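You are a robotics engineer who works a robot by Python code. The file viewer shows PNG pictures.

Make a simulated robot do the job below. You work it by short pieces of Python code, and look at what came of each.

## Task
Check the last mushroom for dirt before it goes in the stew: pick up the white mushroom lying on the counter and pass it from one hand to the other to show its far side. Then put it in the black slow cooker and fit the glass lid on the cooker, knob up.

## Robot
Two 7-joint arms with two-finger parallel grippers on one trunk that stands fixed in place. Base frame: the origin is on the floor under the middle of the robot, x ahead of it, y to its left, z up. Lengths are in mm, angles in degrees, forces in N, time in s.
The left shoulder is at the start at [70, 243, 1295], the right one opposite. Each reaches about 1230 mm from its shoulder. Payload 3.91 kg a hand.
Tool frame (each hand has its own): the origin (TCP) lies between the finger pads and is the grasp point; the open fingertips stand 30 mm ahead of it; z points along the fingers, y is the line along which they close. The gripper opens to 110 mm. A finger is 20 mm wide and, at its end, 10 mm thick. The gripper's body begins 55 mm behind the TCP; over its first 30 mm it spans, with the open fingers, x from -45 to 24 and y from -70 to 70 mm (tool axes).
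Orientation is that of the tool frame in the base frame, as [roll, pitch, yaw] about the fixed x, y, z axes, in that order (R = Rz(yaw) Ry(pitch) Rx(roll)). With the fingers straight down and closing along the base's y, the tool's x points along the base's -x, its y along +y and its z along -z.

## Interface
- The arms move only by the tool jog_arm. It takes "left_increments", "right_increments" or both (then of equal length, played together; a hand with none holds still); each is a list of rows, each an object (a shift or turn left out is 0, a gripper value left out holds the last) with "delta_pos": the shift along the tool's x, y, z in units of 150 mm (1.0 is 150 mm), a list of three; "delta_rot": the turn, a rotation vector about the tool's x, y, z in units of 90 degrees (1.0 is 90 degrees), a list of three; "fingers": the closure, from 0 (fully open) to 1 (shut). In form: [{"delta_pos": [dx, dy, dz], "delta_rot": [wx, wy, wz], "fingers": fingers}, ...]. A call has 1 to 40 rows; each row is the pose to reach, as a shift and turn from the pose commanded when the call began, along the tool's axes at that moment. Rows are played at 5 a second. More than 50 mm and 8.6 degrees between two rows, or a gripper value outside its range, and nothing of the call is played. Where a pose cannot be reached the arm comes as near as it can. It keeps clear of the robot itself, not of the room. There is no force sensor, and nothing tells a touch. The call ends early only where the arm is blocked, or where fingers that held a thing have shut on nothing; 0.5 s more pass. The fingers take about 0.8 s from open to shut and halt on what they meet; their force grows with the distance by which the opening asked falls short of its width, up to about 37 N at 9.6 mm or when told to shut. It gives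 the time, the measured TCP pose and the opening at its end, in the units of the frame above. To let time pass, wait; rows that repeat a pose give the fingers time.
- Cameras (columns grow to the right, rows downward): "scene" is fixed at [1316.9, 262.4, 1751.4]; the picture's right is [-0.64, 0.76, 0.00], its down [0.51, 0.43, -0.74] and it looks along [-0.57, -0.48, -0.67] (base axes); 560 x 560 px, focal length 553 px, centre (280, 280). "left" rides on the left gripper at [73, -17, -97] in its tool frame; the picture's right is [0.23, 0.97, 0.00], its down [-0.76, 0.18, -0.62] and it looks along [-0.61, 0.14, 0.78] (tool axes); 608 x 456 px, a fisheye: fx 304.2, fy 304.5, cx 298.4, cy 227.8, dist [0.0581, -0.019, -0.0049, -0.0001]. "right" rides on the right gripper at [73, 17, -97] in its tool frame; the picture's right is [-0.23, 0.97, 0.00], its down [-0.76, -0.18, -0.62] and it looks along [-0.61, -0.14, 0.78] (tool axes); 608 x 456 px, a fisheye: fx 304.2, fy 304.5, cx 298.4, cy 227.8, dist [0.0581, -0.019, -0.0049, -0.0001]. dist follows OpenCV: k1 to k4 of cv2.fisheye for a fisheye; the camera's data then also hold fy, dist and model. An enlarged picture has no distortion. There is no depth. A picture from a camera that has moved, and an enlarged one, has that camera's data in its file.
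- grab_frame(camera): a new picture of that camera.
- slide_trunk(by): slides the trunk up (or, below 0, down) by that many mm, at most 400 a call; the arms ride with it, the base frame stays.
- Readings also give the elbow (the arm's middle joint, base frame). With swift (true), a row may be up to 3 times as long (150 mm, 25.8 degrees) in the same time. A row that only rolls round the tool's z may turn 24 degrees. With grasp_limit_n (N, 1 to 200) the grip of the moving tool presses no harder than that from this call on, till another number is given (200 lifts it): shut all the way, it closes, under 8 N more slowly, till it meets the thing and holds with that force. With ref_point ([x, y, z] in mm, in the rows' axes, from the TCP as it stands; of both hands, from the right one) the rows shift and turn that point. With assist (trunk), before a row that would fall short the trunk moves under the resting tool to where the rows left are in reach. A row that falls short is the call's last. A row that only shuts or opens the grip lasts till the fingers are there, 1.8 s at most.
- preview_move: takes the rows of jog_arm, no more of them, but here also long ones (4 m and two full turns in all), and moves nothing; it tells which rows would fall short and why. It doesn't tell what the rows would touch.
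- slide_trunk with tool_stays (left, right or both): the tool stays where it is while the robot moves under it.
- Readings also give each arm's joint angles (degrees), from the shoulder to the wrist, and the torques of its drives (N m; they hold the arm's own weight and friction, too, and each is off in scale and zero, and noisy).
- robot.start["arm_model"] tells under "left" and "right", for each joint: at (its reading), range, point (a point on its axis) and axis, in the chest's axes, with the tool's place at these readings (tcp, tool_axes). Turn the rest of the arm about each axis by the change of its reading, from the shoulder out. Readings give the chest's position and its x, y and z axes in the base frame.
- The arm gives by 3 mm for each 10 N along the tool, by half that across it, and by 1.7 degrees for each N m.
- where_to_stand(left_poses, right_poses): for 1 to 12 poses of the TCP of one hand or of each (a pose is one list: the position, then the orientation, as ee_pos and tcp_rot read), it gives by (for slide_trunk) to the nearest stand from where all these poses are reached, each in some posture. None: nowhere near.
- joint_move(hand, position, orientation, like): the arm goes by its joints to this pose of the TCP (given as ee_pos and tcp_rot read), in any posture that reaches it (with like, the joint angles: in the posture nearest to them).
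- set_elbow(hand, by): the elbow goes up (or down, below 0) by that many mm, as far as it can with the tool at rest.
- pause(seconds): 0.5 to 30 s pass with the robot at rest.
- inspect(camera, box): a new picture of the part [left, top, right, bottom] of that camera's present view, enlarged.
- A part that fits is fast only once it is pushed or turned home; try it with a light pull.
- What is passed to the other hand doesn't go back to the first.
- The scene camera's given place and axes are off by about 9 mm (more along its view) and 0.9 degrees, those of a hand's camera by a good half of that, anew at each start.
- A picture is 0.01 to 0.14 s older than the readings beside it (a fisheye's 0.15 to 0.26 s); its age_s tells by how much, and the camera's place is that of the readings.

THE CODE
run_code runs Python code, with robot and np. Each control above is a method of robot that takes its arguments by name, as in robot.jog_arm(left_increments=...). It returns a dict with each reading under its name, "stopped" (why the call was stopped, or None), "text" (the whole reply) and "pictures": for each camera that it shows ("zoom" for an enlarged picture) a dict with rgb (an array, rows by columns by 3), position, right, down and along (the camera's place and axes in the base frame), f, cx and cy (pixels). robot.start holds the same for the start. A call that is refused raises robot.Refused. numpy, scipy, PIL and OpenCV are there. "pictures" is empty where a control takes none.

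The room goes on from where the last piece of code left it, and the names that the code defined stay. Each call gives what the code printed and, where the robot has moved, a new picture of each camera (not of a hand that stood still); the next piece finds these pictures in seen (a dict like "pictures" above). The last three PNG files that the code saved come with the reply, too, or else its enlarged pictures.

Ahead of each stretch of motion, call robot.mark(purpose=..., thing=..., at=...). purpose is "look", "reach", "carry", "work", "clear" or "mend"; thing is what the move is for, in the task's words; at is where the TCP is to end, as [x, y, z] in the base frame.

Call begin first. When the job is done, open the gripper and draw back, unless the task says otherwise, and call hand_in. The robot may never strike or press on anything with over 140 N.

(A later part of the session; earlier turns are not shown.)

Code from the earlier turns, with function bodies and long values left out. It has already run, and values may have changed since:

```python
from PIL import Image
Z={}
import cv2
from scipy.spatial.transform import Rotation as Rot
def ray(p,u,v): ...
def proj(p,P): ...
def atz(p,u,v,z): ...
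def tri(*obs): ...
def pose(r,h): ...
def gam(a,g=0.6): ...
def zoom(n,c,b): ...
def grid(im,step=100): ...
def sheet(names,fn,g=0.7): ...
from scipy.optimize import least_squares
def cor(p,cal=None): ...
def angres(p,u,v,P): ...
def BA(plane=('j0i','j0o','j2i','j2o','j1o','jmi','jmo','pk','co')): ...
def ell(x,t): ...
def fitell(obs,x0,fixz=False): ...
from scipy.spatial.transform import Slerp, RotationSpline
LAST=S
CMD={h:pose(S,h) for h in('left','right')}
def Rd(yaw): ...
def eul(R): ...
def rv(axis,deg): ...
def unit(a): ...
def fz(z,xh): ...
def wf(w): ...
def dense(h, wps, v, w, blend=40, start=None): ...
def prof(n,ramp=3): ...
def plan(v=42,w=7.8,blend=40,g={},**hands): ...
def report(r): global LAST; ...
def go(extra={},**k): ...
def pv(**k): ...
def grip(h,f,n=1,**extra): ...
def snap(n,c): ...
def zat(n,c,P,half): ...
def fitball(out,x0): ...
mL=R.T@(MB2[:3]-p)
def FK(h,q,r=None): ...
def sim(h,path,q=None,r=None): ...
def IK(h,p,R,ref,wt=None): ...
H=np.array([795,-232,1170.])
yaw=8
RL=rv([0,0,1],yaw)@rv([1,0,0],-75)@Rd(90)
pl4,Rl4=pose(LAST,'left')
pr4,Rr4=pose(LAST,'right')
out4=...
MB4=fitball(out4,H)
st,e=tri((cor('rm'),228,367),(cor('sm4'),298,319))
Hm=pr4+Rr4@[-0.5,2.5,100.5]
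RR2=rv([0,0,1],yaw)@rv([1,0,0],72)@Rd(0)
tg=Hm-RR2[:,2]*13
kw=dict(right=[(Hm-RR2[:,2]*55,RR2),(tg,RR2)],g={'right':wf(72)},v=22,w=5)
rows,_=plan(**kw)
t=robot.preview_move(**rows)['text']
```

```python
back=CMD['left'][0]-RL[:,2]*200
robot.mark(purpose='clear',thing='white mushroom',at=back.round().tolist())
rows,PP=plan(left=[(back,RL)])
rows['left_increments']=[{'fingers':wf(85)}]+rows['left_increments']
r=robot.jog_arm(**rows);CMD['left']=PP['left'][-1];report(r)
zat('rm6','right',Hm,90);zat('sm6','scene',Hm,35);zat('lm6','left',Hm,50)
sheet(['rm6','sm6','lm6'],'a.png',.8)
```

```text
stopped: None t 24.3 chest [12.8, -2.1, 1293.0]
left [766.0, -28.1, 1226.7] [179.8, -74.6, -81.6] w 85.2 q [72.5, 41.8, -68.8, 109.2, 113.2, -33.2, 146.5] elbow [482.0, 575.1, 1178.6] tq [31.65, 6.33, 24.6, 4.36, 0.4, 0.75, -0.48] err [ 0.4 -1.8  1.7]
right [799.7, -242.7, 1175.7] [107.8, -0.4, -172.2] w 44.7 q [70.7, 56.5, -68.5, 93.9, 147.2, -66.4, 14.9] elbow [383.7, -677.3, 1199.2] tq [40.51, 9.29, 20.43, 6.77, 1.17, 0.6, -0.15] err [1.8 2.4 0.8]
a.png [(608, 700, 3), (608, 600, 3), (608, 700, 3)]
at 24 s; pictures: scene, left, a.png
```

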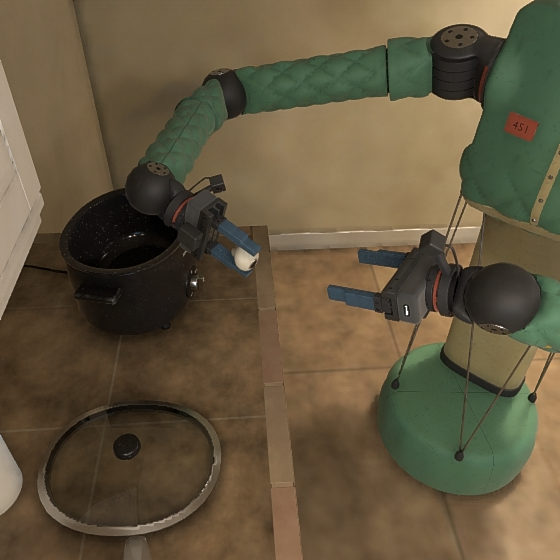

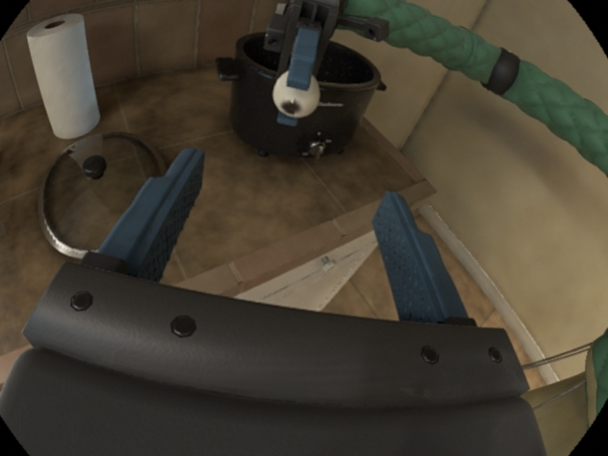

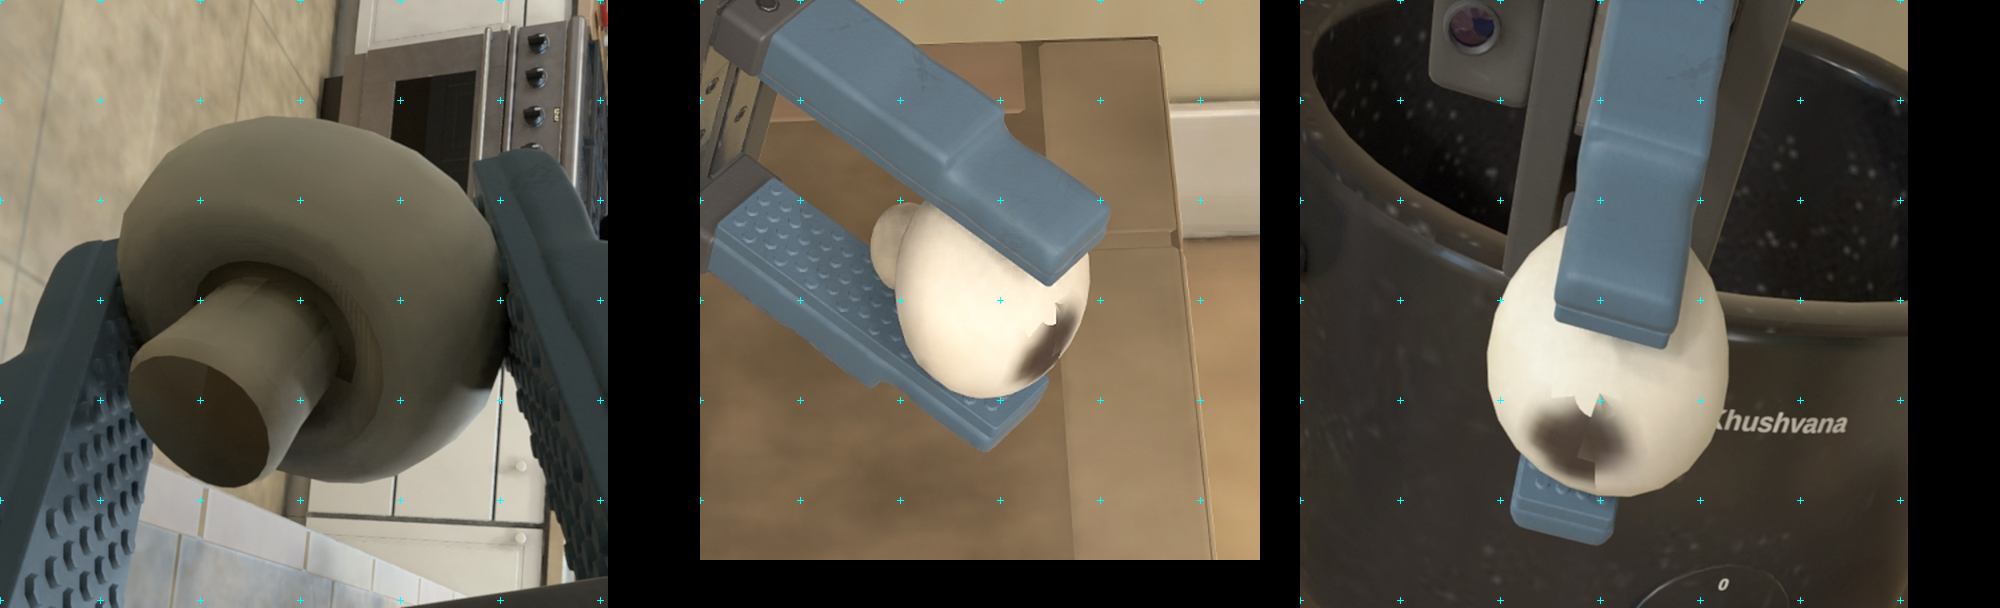

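```python
zoom('ll6','left',[25,115,185,275])
kw=dict(right=[([816,-539,1170],Rd(30))])
rows,PP=plan(**kw);t=robot.preview_move(**rows)['text'];print(t)
low=[min((p+R@np.array(c))[2] for c in [(0,-75,-55),(0,-33,30),(0,0,36),(0,-75,-110)]) for p,R in PP['right']];print(np.array(low))
if 'every row' in t:
    robot.mark(purpose='carry',thing='white mushroom',at=[816,-539,1170])
    r=go(**kw)
    snap('r7','right');zoom('rc7','right',[110,0,510,300]);zat('lc7','left',[814,-540,1080],95)
    sheet(['rc7','lc7'],'a.png',.45)
```

```text
every row is in reach
[1122.6 1127.8 1130.5 1129.2 1128.6 1128.7 1129.4 1130.7 1132.7 1135.2
 1134.4 1134.1 1134. ]
stopped: None t 27.4 chest [12.5, -1.9, 1294.6]
left [765.9, -28.5, 1227.2] [179.8, -74.6, -81.6] w 85.2 q [72.4, 41.8, -68.7, 109.2, 113.3, -33.3, 146.3] elbow [482.0, 575.1, 1178.6] tq [31.77, 6.63, 24.06, 3.25, 0.43, 0.71, -0.49] err [ 0.3 -2.2  2.2]
right [816.0, -536.3, 1169.6] [179.8, 0.1, -150.1] w 44.7 q [90.4, 63.9, -82.5, 89.2, 90.0, -97.3, -4.7] elbow [341.6, -714.2, 1305.0] tq [36.72, -1.38, 20.05, 3.41, 0.23, 0.35, -0.24] err [ 0.   2.7 -0.4]
a.png [(608, 700, 3), (608, 700, 3)]
at 27 s; pictures: scene, right, a.png
```

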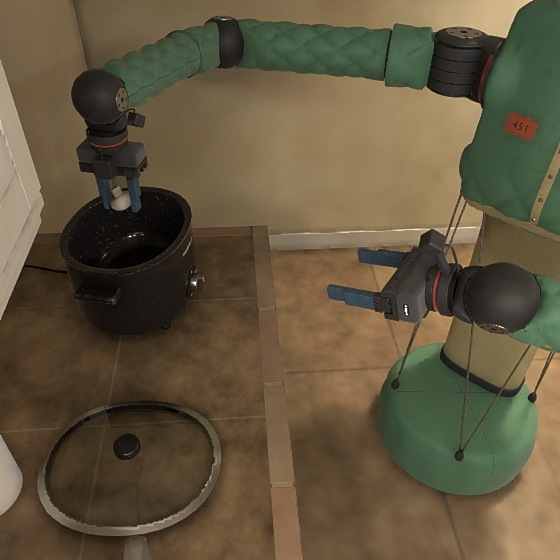

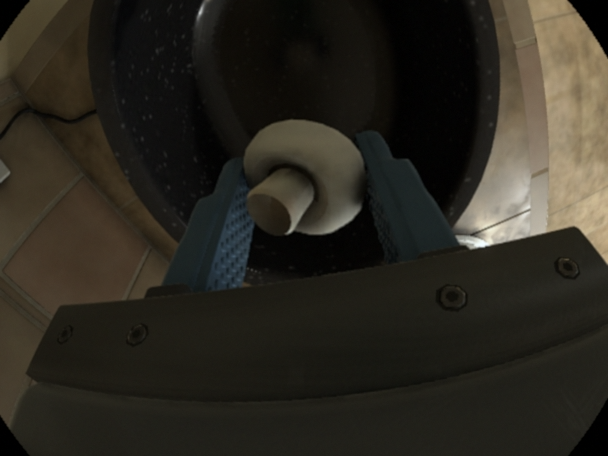

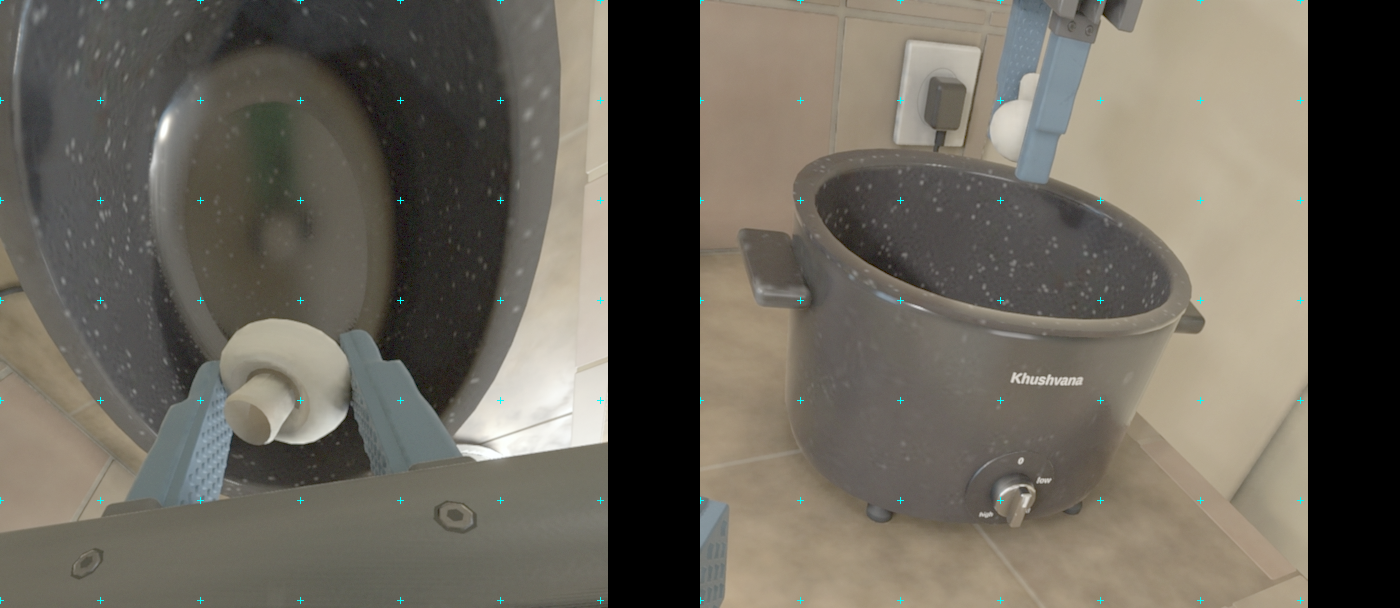

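```python
zoom('rf7','right',[185,-0,410,160]);zoom('sf7','scene',[90,215,180,285])
sheet(['rf7','sf7'],'a.png',.45)
fl={'c2':[(205,393),(230,362),(270,335),(320,317),(380,311),(430,316)],
'rc7':[(270,102),(220,115),(190,160),(185,210),(195,270),(220,325),(320,120),(350,165),(367,230),(365,300)]}
Ef=fitell(fl,[814,-540,945,100,70,30])
def ortho(n,c,z,half=180,s=2,yaw=0,g=.5):
    k=np.arange(-half,half,1/s);A,B=np.meshgrid(k,-k);cs,sn=np.cos(np.radians(yaw)),np.sin(np.radians(yaw))
    P=np.stack([c[0]+cs*A-sn*B,c[1]+sn*A+cs*B,0*A+z],-1).reshape(-1,3)
    uv=proj(cor(n),P).reshape(len(k),len(k),2).astype(np.float32)-.5
    return gam(cv2.remap(Z[n]['rgb'],uv[...,0],uv[...,1],cv2.INTER_CUBIC),g)
Image.fromarray(np.hstack([grid(ortho(n,[814,-540],1094,175,2,30),50) for n in('c2','r7','lc7')])).save('b.png')
```

```text
a.png [(608, 700, 3), (608, 600, 3)]
[ 809.7 -538.2  973.7   93.6   70.    30.4] res [ 0.3  1.2 -0.3 -2.8 -2.   6.9 -3.   0.1  2.5  0.8 -1.  -0.7 -0.5 -1.2
 -1.8  1.3]
at 27 s; pictures: a.png
```

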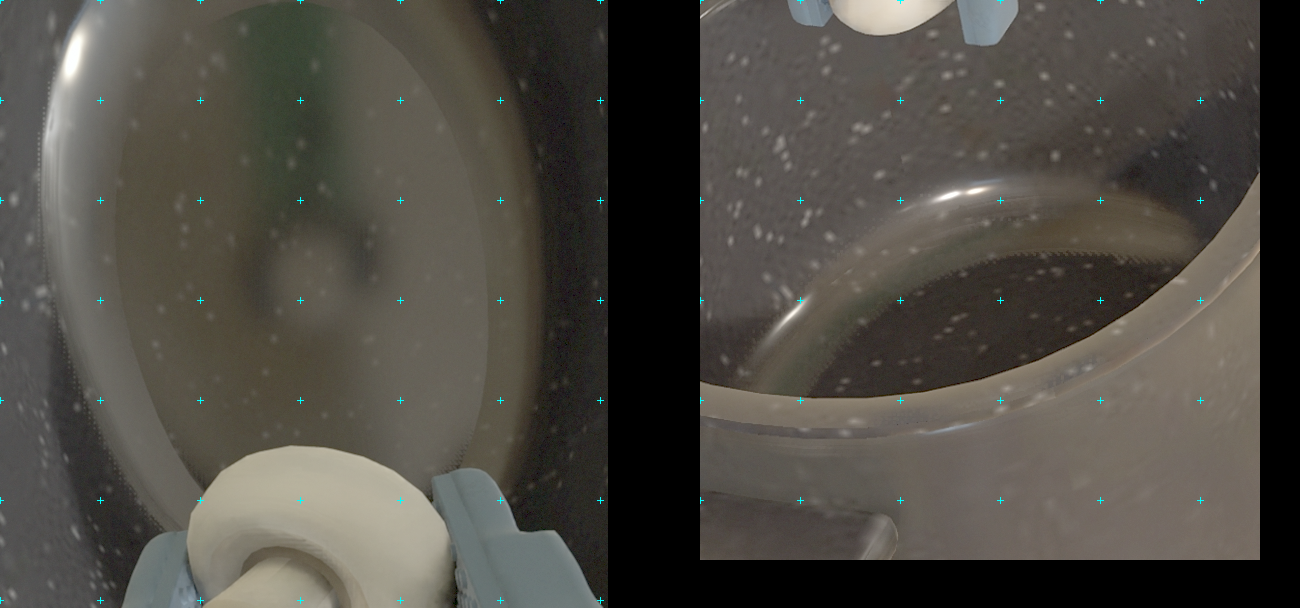

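```python
print(tri((cor('rf7'),180,205),(cor('sf7'),260,316)),tri((cor('rf7'),215,60),(cor('sf7'),342,271)))
def hp(a):
    a=a.astype(np.float32).mean(2);return cv2.GaussianBlur(a,(0,0),2)-cv2.GaussianBlur(a,(0,0),8)
c=atz(cor('sf7'),290,315,972)
for z in range(945,995,4):
    c=atz(cor('sf7'),290,315,z)
    A=hp(ortho('sf7',c,z,20,3));B=hp(ortho('rf7',c,z,24,3))
    m=cv2.matchTemplate(B,A,cv2.TM_CCOEFF_NORMED);print(z,round(float(m.max()),2),np.array(np.unravel_index(m.argmax(),m.shape))/3-4)
Image.fromarray(np.hstack([grid(ortho(n,[814,-540],1094,175,2,30),50) for n in('c2','r7','lc7')])).save('o1.png')
```

```text
(array([ 784.9, -594.4,  971.8]), [0.38244430552615255, 0.38244430552636227]) (array([ 747. , -591.8,  971.4]), [2.1857350929984545, 2.1857350929986743])
945 0.09 [-4.  1.]
949 0.15 [-2. -2.]
953 0.2 [ 2. -4.]
957 0.08 [ 3.7 -1.7]
961 0.17 [0.7 4. ]
965 0.29 [-4.  4.]
969 0.94 [-1.7  1.3]
973 0.94 [ 2.  -1.7]
977 0.24 [3.3 4. ]
981 0.12 [ 0.7 -4. ]
985 0.1 [-4. -4.]
989 0.13 [-3.   2.3]
993 0.13 [ 1.3 -1. ]
at 27 s; pictures: none, as the robot has not moved
```

View /workdir/runs/start0/o1.png

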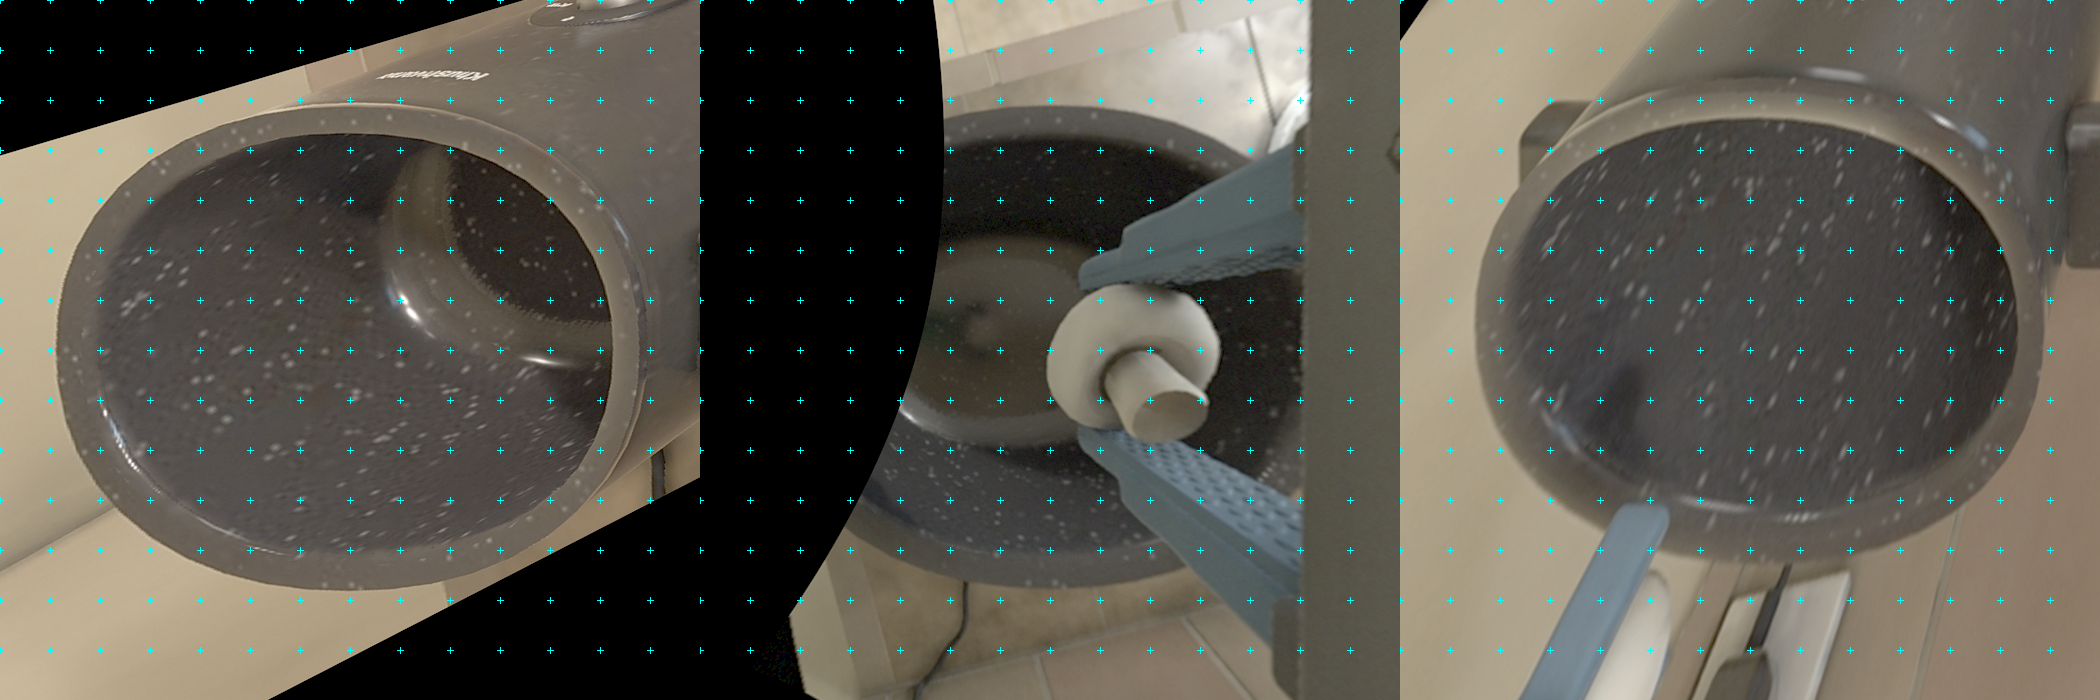

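```python
CMD['right']=pose(LAST,'right')
robot.mark(purpose='carry',thing='white mushroom',at=[816,-537,1004])
r=go(right=[([816,-537,1004],Rd(30))],v=30)
snap('r8','right');zat('sc8','scene',[814,-540,1090],80);zat('lc8','left',[814,-540,1080],95)
sheet(['r8','sc8','lc8'],'a.png',.5)
```

```text
stopped: None t 30.2 chest [12.6, -1.9, 1294.3]
left [765.9, -28.0, 1227.0] [179.8, -74.6, -81.6] w 85.2 q [72.4, 41.9, -68.7, 109.2, 113.4, -33.3, 146.3] elbow [480.5, 578.3, 1176.8] tq [31.46, 7.06, 22.84, 4.37, 0.22, 0.76, -0.52] err [ 0.3 -1.7  2. ]
right [817.8, -540.3, 1003.8] [179.9, 0.1, -150.1] w 44.7 q [81.1, 63.9, -87.4, 88.5, 85.9, -84.0, -5.2] elbow [334.8, -714.5, 1255.3] tq [37.9, 4.46, 18.83, 3.74, 0.21, 0.28, -0.26] err [ 1.8 -3.3 -0.2]
a.png [(608, 700, 3), (608, 600, 3), (608, 700, 3)]
at 30 s; pictures: scene, right, a.png
```

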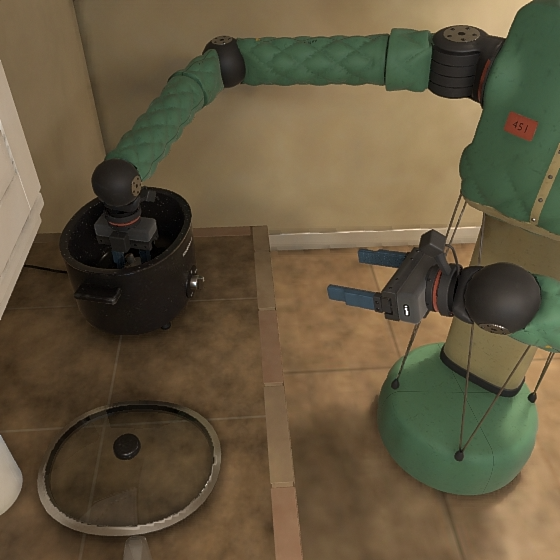

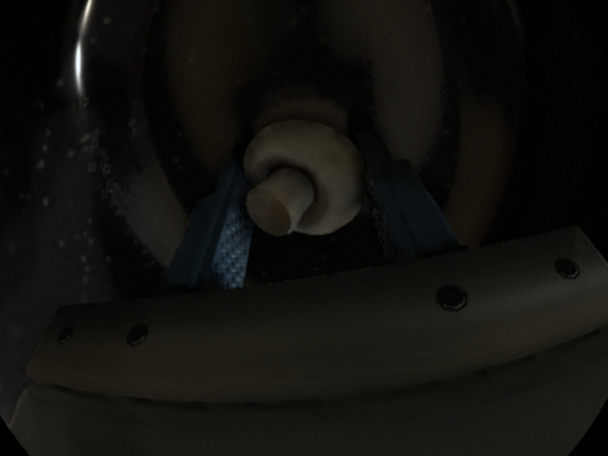

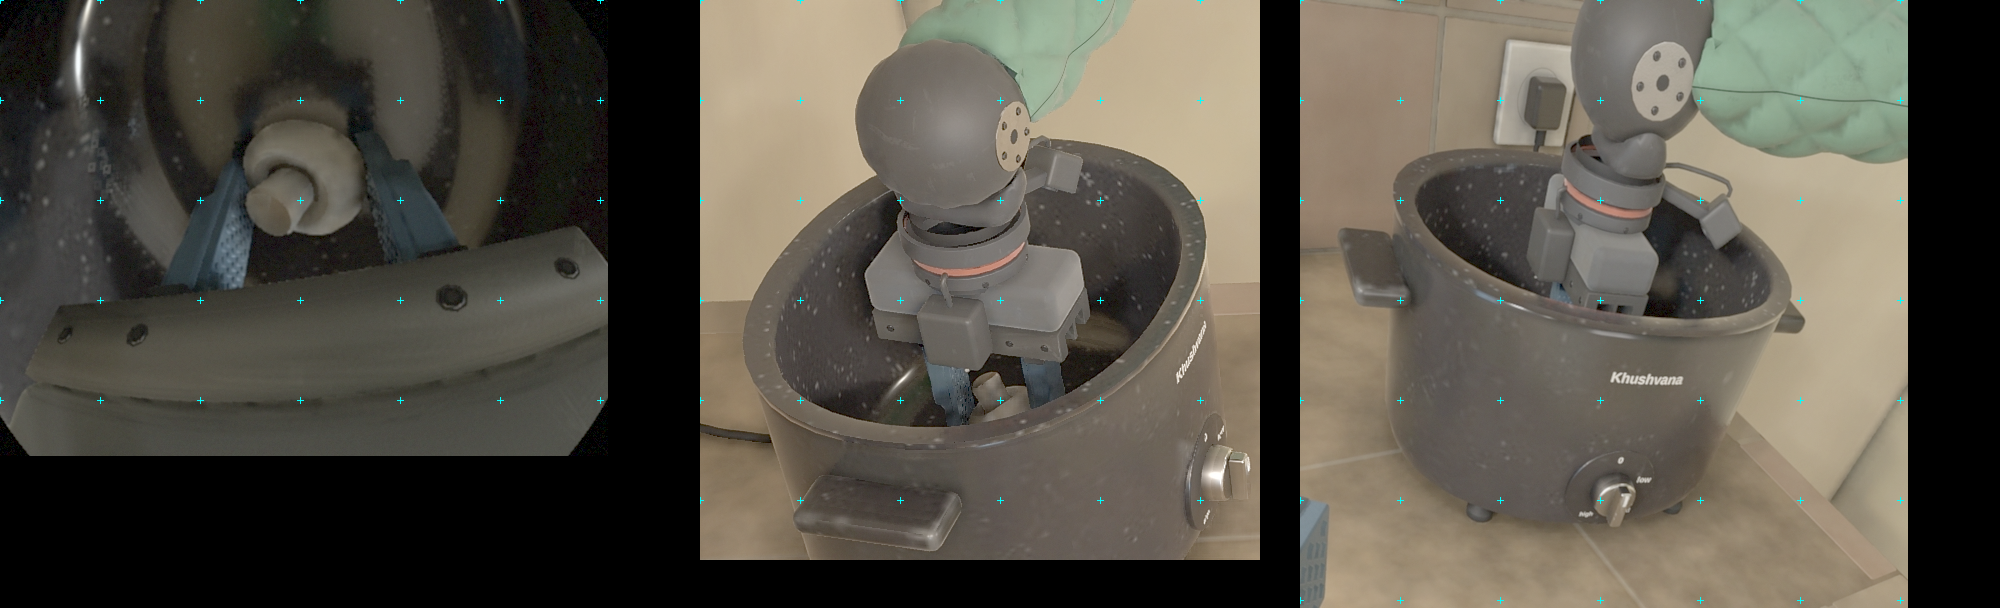

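```python
CMD['right']=(np.array([817,-538.4,1004.3]),Rd(30))
zoom('sk','scene',[101,421,151,471]);zat('lk8','left',[1087,-225,960],28)
Image.fromarray(np.hstack([grid(ortho(n,[1087,-225],924,175,2,-51,.7),50) for n in('l','ll6','ll3')])).save('o2.png')
sheet(['sk','lk8'],'k.png',.55)
```

```text
k.png [(608, 600, 3), (608, 700, 3)]
at 30 s; pictures: k.png
```

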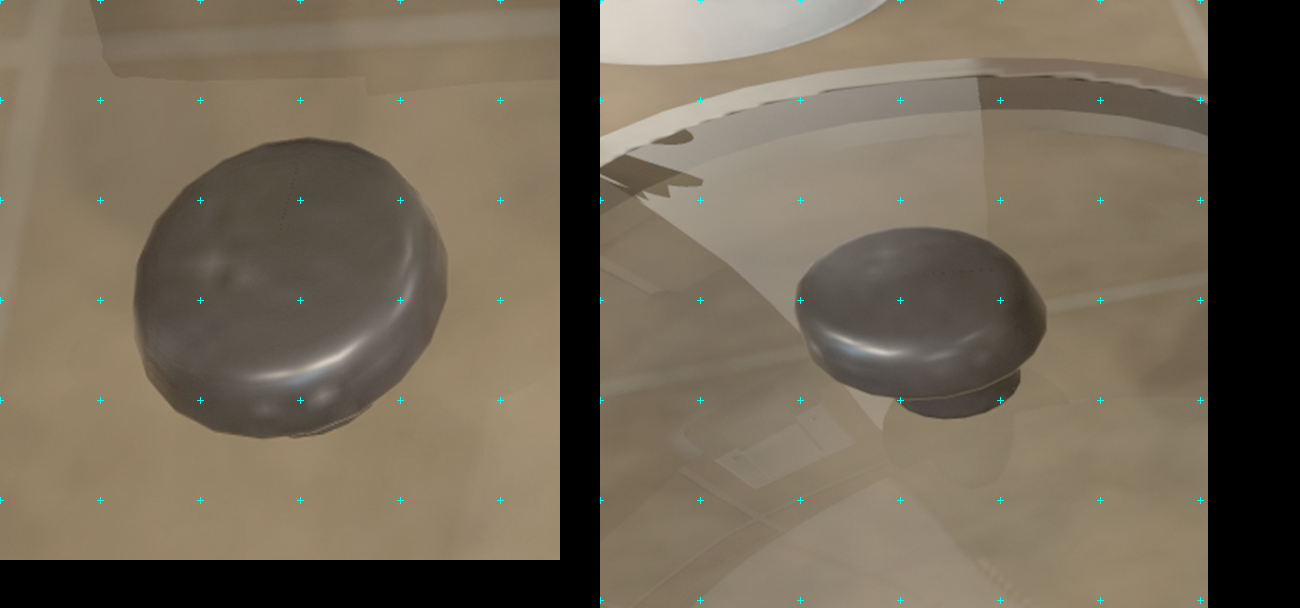

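```python
ko={'sk':[(308,137),(385,158),(436,225),(447,285),(420,348),(372,404),(265,438),(175,412),(135,330),(140,255),(183,185),(265,141)],
'lk8':[(320,227),(385,242),(425,278),(447,320),(425,362),(365,392),(300,399),(235,383),(196,320),(205,275),(260,235)],
'lk3':[(215,205),(290,222),(335,252),(344,280),(325,322),(260,370),(160,398),(80,385),(33,325),(55,268),(130,221)],
'lk':[(203,310),(220,275),(260,251),(325,255),(380,277),(410,299),(215,340),(265,371),(320,387)]}
def fitknob(ko,x0):
    def f(x):
        r=[];t=np.linspace(0,2*np.pi,720);
        for n,pts in ko.items():
            p=cor(n);C=np.stack([x[0]+x[3]*np.cos(t),x[1]+x[3]*np.sin(t),x[2]+0*t],1)
            for u,v in pts:
                o,d=ray(p,u,v);r.append(np.linalg.norm(np.cross(C-o,d),axis=1).min()-x[4])
        return np.array(r)
    s=least_squares(f,x0,diff_step=1e-4);print(s.x,s.fun);return s.x
K=fitknob(ko,[1087,-225,966,13,6])
for pair in(('sk','lk8'),('sk','lk3'),('sk','lk')): fitknob({k:ko[k] for k in pair},K)
for n,pts in {'lk':[(335,240),(360,232),(410,246),(437,268)],'lk8':[(302,405),(345,419),(400,406),(421,380)],'lk3':[(225,388),(270,384),(320,355),(333,325)]}.items():
    for z in (945,950,955):print(n,z,[np.linalg.norm(atz(cor(n),u,v,z)[:2]-K[:2]).round(1) for u,v in pts])
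```

```text
[1087.3 -221.9  969.4   12.2    9.5] [ 0.8 -0.2 -1.6 -1.2 -1.7 -0.7  0.1  1.2  0.7  1.3  1.8  1.3 -2.3 -1.7
 -0.8  2.3  2.7  2.3  2.1  1.9 -1.9 -2.6 -2.4 -0.1 -1.4 -0.2  0.2  0.1
 -0.1  0.6  0.6  0.2  0.7  0.5  0.6 -0.3 -0.2 -1.8 -2.3 -2.2  1.3  1.1
  1.2]
[1087.4 -224.1  965.8   10.8   10.8] [ 1.3  0.7 -0.5 -0.4 -1.4 -0.9 -0.7  0.3 -0.1  0.8  1.7  1.7 -1.3 -1.7
 -2.2  0.   0.2  0.2  0.9  2.1  0.2 -0.2 -0.7]
[1087.9 -222.4  969.5    9.9   11.6] [ 0.6  0.1 -0.7 -0.4 -1.1 -0.5 -0.2  0.7  0.   0.5  1.1  0.9 -1.  -1.6
 -0.1  0.3  0.1  0.1  1.1  1.1 -0.1 -0.3 -0.7]
[1088.4 -222.4  970.8   12.9    8.8] [ 0.5  0.1 -0.6  0.1 -0.4  0.4  0.3  0.6 -0.6 -0.1  0.7  0.7 -0.7 -0.9
  0.5 -0.  -0.3 -0.2 -0.1 -0.1  0. ]
lk 945 [np.float64(17.6), np.float64(10.0), np.float64(1.7), np.float64(9.7)]
lk 950 [np.float64(12.1), np.float64(10.5), np.float64(10.5), np.float64(11.5)]
lk 955 [np.float64(12.8), np.float64(17.1), np.float64(19.5), np.float64(18.5)]
lk8 945 [np.float64(10.7), np.float64(10.3), np.float64(11.2), np.float64(12.3)]
lk8 950 [np.float64(12.8), np.float64(15.3), np.float64(16.1), np.float64(14.7)]
lk8 955 [np.float64(16.5), np.float64(20.5), np.float64(21.2), np.float64(18.5)]
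lk3 945 [np.float64(10.8), np.float64(8.8), np.float64(8.2), np.float64(9.7)]
lk3 950 [np.float64(11.9), np.float64(12.5), np.float64(12.4), np.float64(11.6)]
lk3 955 [np.float64(14.5), np.float64(16.6), np.float64(16.8), np.float64(14.8)]
at 30 s; pictures: none, as the robot has not moved
```

View /workdir/runs/start0/o2.png

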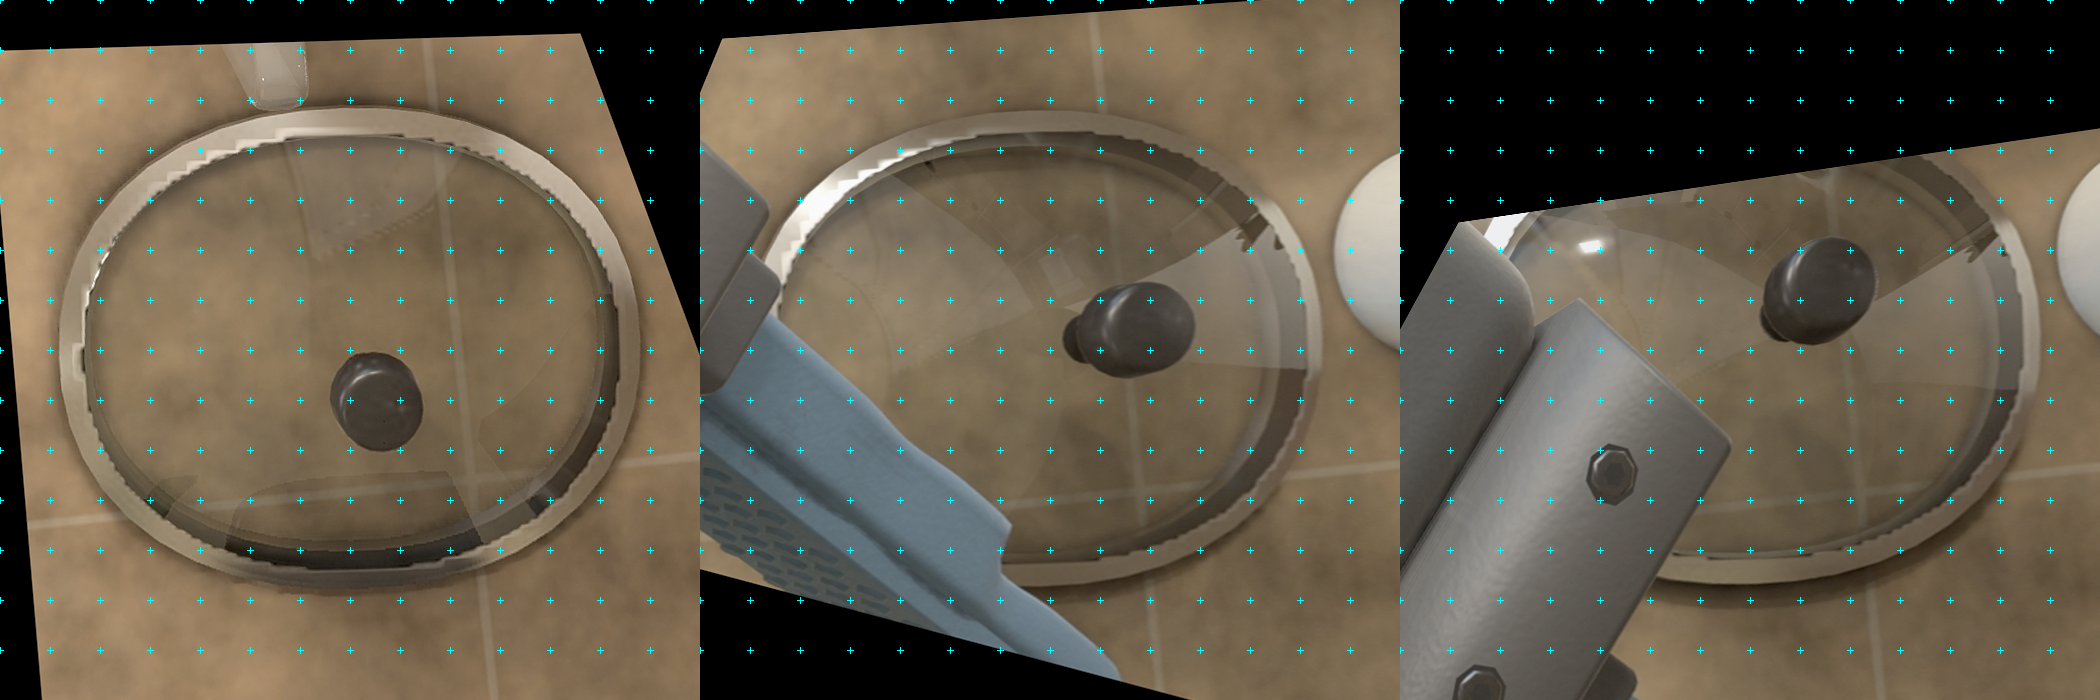

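```python
Kc=np.array([1087.7,-223.5,969])
RG=rv([0,0,1],-20)@rv([0,1,0],-13)@Rd(0)
pre=Kc-RG[:,2]*70
Rmid=Slerp([0,1],Rot.from_matrix([Rd(30),RG]))(0.65).as_matrix()
kw=dict(right=[([817,-538,1170],Rd(30)),([990,-325,1150],Rmid),(pre,RG)],blend=45)
rows,PP=plan(**kw);t=robot.preview_move(**rows)['text'];print(t)
Q,e=sim('right',PP['right']);print(Q[-1])
W=np.array([FK('right',q)[2][5] for q in Q]);print(proj(cor('0scene'),W).round().tolist())
if 'every row' in t:
    robot.mark(purpose='clear',thing='white mushroom',at=[817,-538,1004])
    grip('right',wf(72))
    snap('r9','right');Image.fromarray(gam(Z['r9']['rgb'],.5)).save('a.png')
```

```text
every row is in reach
[ 84.5  23.5 -86.9  53.8  75.2 -79.3  51.4]
[[116.0, 179.0], [114.0, 168.0], [110.0, 150.0], [106.0, 128.0], [102.0, 110.0], [100.0, 106.0], [101.0, 115.0], [103.0, 128.0], [104.0, 142.0], [106.0, 156.0], [108.0, 172.0], [111.0, 191.0], [116.0, 216.0], [122.0, 245.0], [128.0, 275.0], [134.0, 300.0], [137.0, 316.0], [138.0, 321.0]]
stopped: None t 30.8 chest [12.6, -1.9, 1294.3]
left [765.9, -28.0, 1227.0] [179.8, -74.6, -81.6] w 85.2 q [72.4, 41.9, -68.7, 109.2, 113.4, -33.3, 146.3] elbow [480.5, 578.3, 1176.8] tq [31.71, 5.84, 23.62, 3.93, 0.38, 0.92, -0.54] err [ 0.3 -1.7  2. ]
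right [817.8, -539.8, 1003.7] [179.8, 0.0, -150.1] w 71.9 q [81.1, 63.9, -87.4, 88.5, 85.9, -84.0, -5.2] elbow [341.8, -709.8, 1254.6] tq [37.32, 4.08, 19.28, 4.0, 0.28, 0.43, -0.14] err [ 0.8 -1.4 -0.6]
at 31 s; pictures: scene, right, a.png
```

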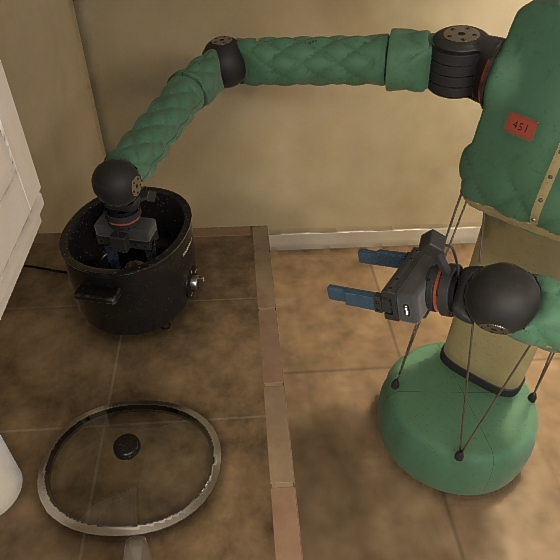

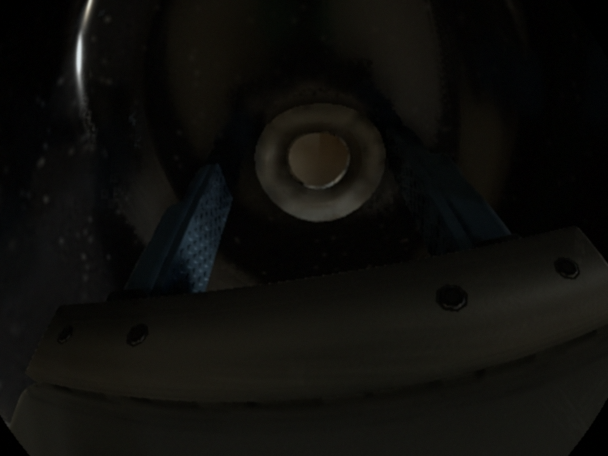

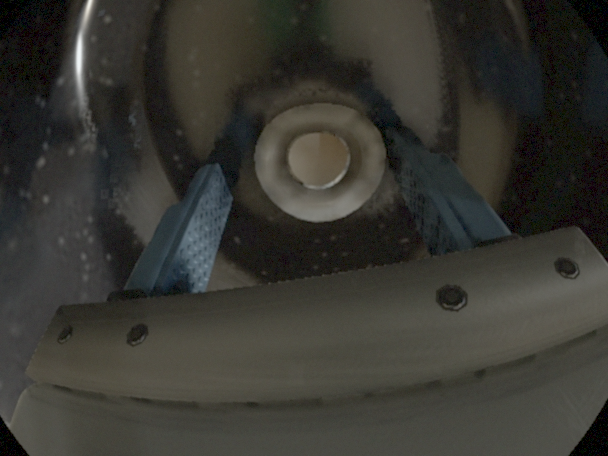

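```python
robot.mark(purpose='reach',thing='glass lid',at=pre.round().tolist())
r=go(**kw)
snap('r10','right');zat('rk','right',Kc,60);zoom('sc10','scene',[55,165,200,310]);zat('sk10','scene',Kc+[0,0,30],50)
sheet(['rk','sk10','sc10'],'a.png',.55)
```

```text
stopped: None t 35.6 chest [15.5, -0.6, 1292.3]
left [767.0, -24.3, 1226.4] [179.6, -74.7, -81.5] w 85.2 q [72.8, 41.9, -68.8, 109.5, 113.0, -33.2, 146.9] elbow [480.5, 578.3, 1176.8] tq [32.53, 6.24, 24.08, 3.16, 0.16, 0.82, -0.56] err [1.4 2.  1.4]
right [1074.9, -215.6, 1038.0] [-179.7, 13.0, 160.1] w 71.9 q [84.8, 24.4, -86.3, 56.1, 74.4, -80.3, 52.7] elbow [573.6, -430.8, 1250.5] tq [58.18, -1.1, 16.09, 5.27, 0.19, 0.45, -0.33] err [2.  2.5 0.8]
a.png [(608, 700, 3), (608, 600, 3), (608, 600, 3)]
at 36 s; pictures: scene, right, a.png
```

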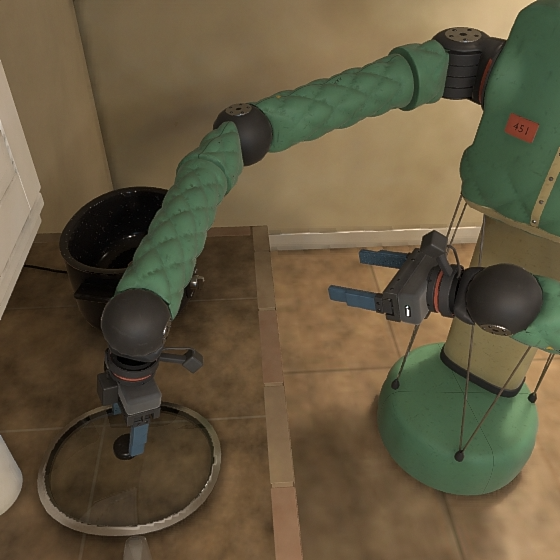

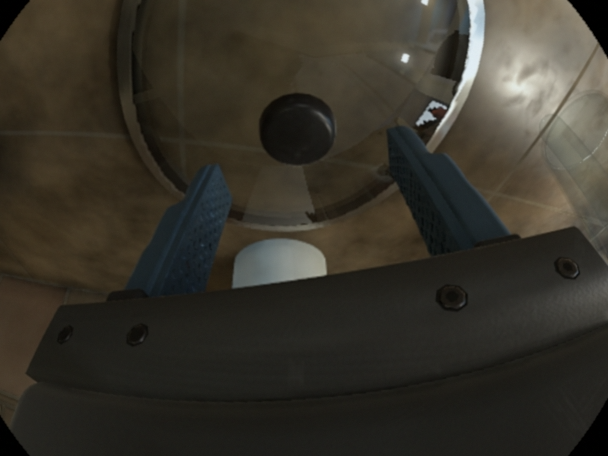

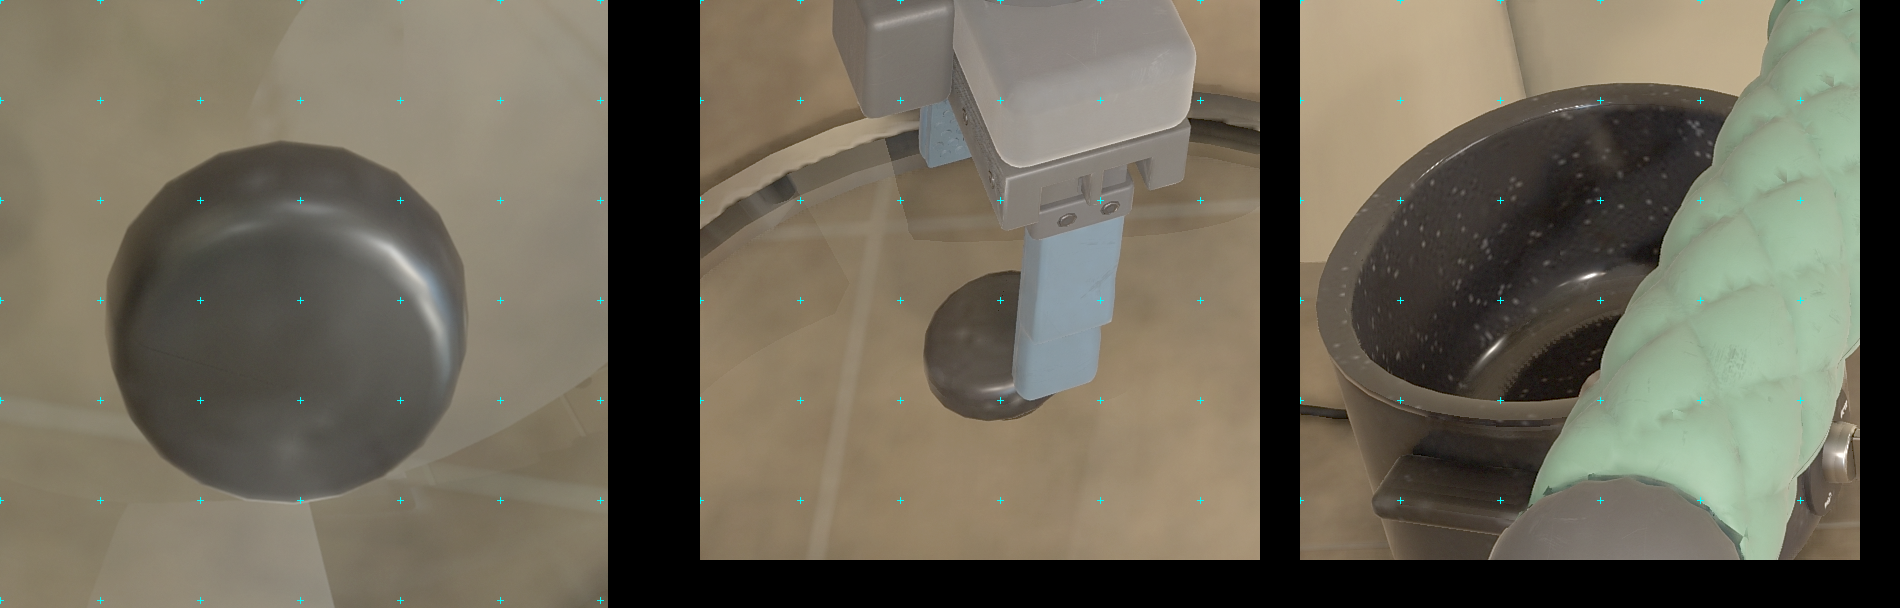

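```python
ko['rk']=[(280,141),(343,148),(397,176),(440,222),(464,280),(467,345),(448,405),(405,462),(345,494),(280,503),(215,491),(158,457),(120,400),(106,320),(115,260),(165,183),(220,153)]
K=fitknob({k:ko[k] for k in('sk','rk')},K);K3=fitknob({k:ko[k] for k in('sk','rk','lk','lk3')},K)
p10,R10=pose(LAST,'right')
print(proj(cor('sk10'),[p10+R10@[sx*10,y,30] for sx,y in[(-1,-36),(1,-36),(-1,46),(1,46)]]))
print('bottle base',[atz(cor('r10'),u,v,916) for u,v in[(547,150),(570,100),(560,172),(600,90)]])
print('bottle top',[atz(cor('l'),298,505,z) for z in(1150,1200,1250)])
print('roll',[atz(cor('r10'),u,v,916) for u,v in[(236,256),(280,238),(323,253)]])
Image.fromarray(np.hstack([grid(ortho(n,[1087,-224],926,175,2,-51,.7),50) for n in('l','r10')])).save('o3.png')
```

```text
[1087.8 -225.4  967.6    5.    16.2] [-0.6  0.3  0.7  1.4  0.5  0.6  0.3  0.7 -0.8 -1.  -0.8 -0.7 -0.8 -0.7
 -0.7 -0.5 -0.4 -0.2 -0.1  0.3  0.2  0.2  0.6  1.   0.7  0.2  0.2  0.
 -0.6]
[1087.5 -223.4  970.3   11.9    9.5] [-0.3 -0.5 -0.7  0.4  0.3  1.2  1.4  1.6 -0.1 -0.1  0.2 -0.  -0.2 -0.7
 -1.4 -2.1 -2.5 -2.3 -1.6 -0.3  0.4  1.   1.6  2.   1.7  1.2  1.3  1.1
  0.4 -0.9 -1.7 -0.8 -1.3 -1.3 -0.8  0.1  0.3  0.9 -1.7 -2.8 -0.8  0.2
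  0.7  1.3  2.5  2.3  0.9  0.3 -0.6]
[[232.3 171.2]
 [303.2 152.1]
 [327.2 404.2]
 [401.4 380.9]]
bottle base [array([1256.8,  -40.5,  916. ]), array([1205. ,  -13.1,  916. ]), array([1302.4,  -19.4,  916. ]), array([1208.3,   28.9,  916. ])]
bottle top [array([1200.5,  -13.7, 1150. ]), array([1209.1,    9.3, 1200. ]), array([1217.8,   32.4, 1250. ])]
roll [array([1218.1, -391.8,  916. ]), array([1219.6, -330.2,  916. ]), array([1272.6, -307.1,  916. ])]
at 36 s; pictures: o3.png
```

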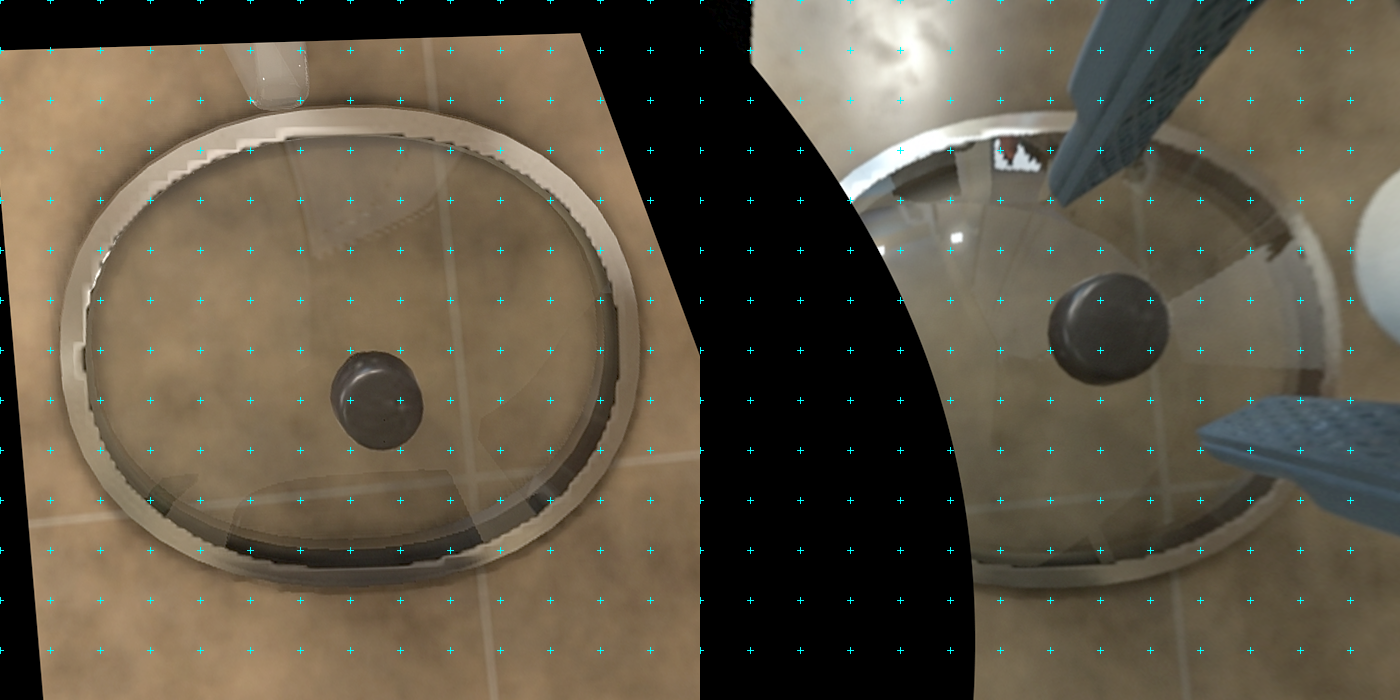

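View /workdir/runs/start0/o3.png

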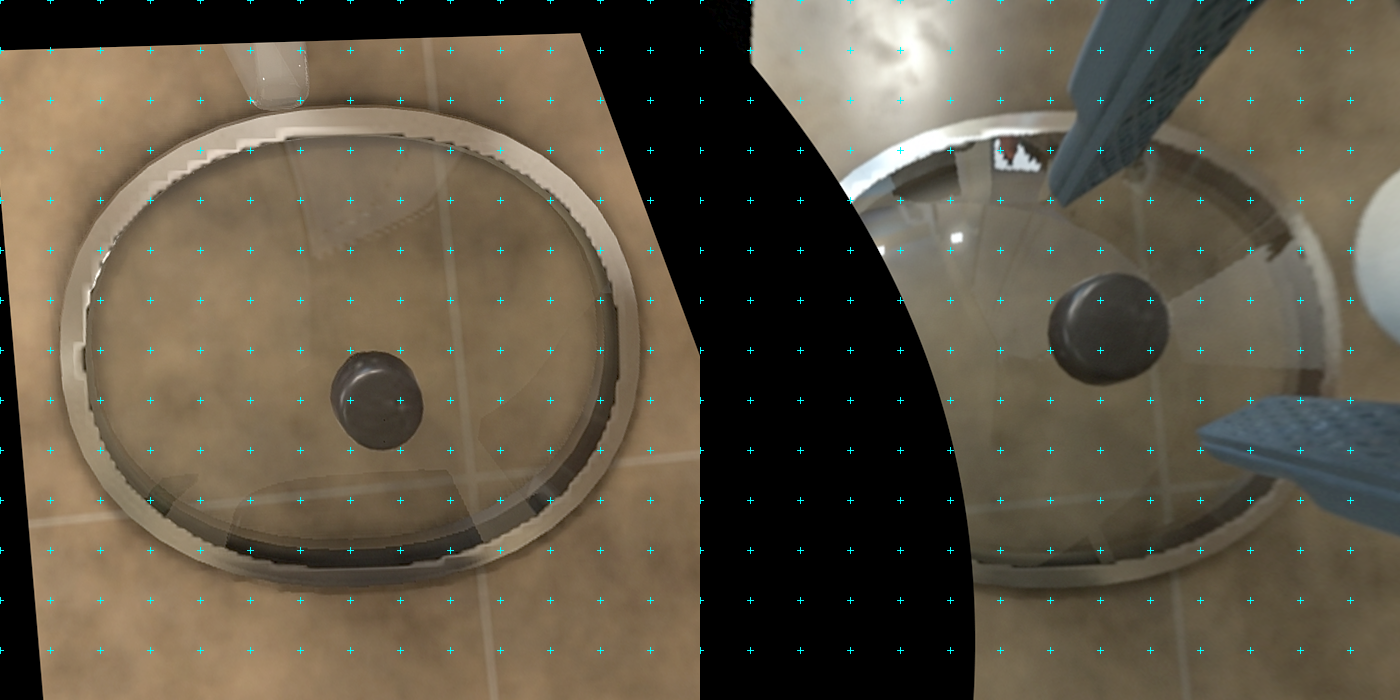

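```python
Kc=np.array([1087.5,-224.5,969]);pG=Kc-RG[:,2]*17
CMD['right']=(CMD['right'][0]+[1.2,1.5,0.5],RG)
robot.mark(purpose='reach',thing='glass lid',at=pG.round().tolist())
r=go(right=[(pG,RG)],v=22)
if np.linalg.norm(np.array(r['right_ee_pos'])-pG)<4.5 and not r['stopped']:
    r=grip('right',1.0,grasp_limit_n=200)
snap('r11','right');zat('rk11','right',Kc,80);zat('lk11','left',Kc,35);zoom('sl11','scene',[25,375,235,560])
sheet(['rk11','lk11','sl11'],'a.png',.55)
```

```text
stopped: None t 36.7 chest [15.7, -0.7, 1291.9]
left [767.0, -24.4, 1226.5] [179.6, -74.7, -81.6] w 85.2 q [72.8, 41.9, -68.8, 109.6, 113.0, -33.2, 147.0] elbow [480.5, 578.3, 1176.8] tq [31.86, 6.65, 24.26, 4.32, 0.35, 0.94, -0.57] err [1.4 1.9 1.5]
right [1083.3, -226.8, 981.7] [-179.7, 12.9, 160.1] w 71.9 q [82.4, 23.1, -87.6, 52.1, 74.3, -76.5, 50.7] elbow [579.0, -421.7, 1224.3] tq [59.09, 0.83, 15.5, 3.79, -0.09, 0.56, -0.3] err [-0.6 -3.6 -3.9]
a.png [(608, 700, 3), (608, 700, 3), (608, 600, 3)]
at 37 s; pictures: scene, right, a.png
```

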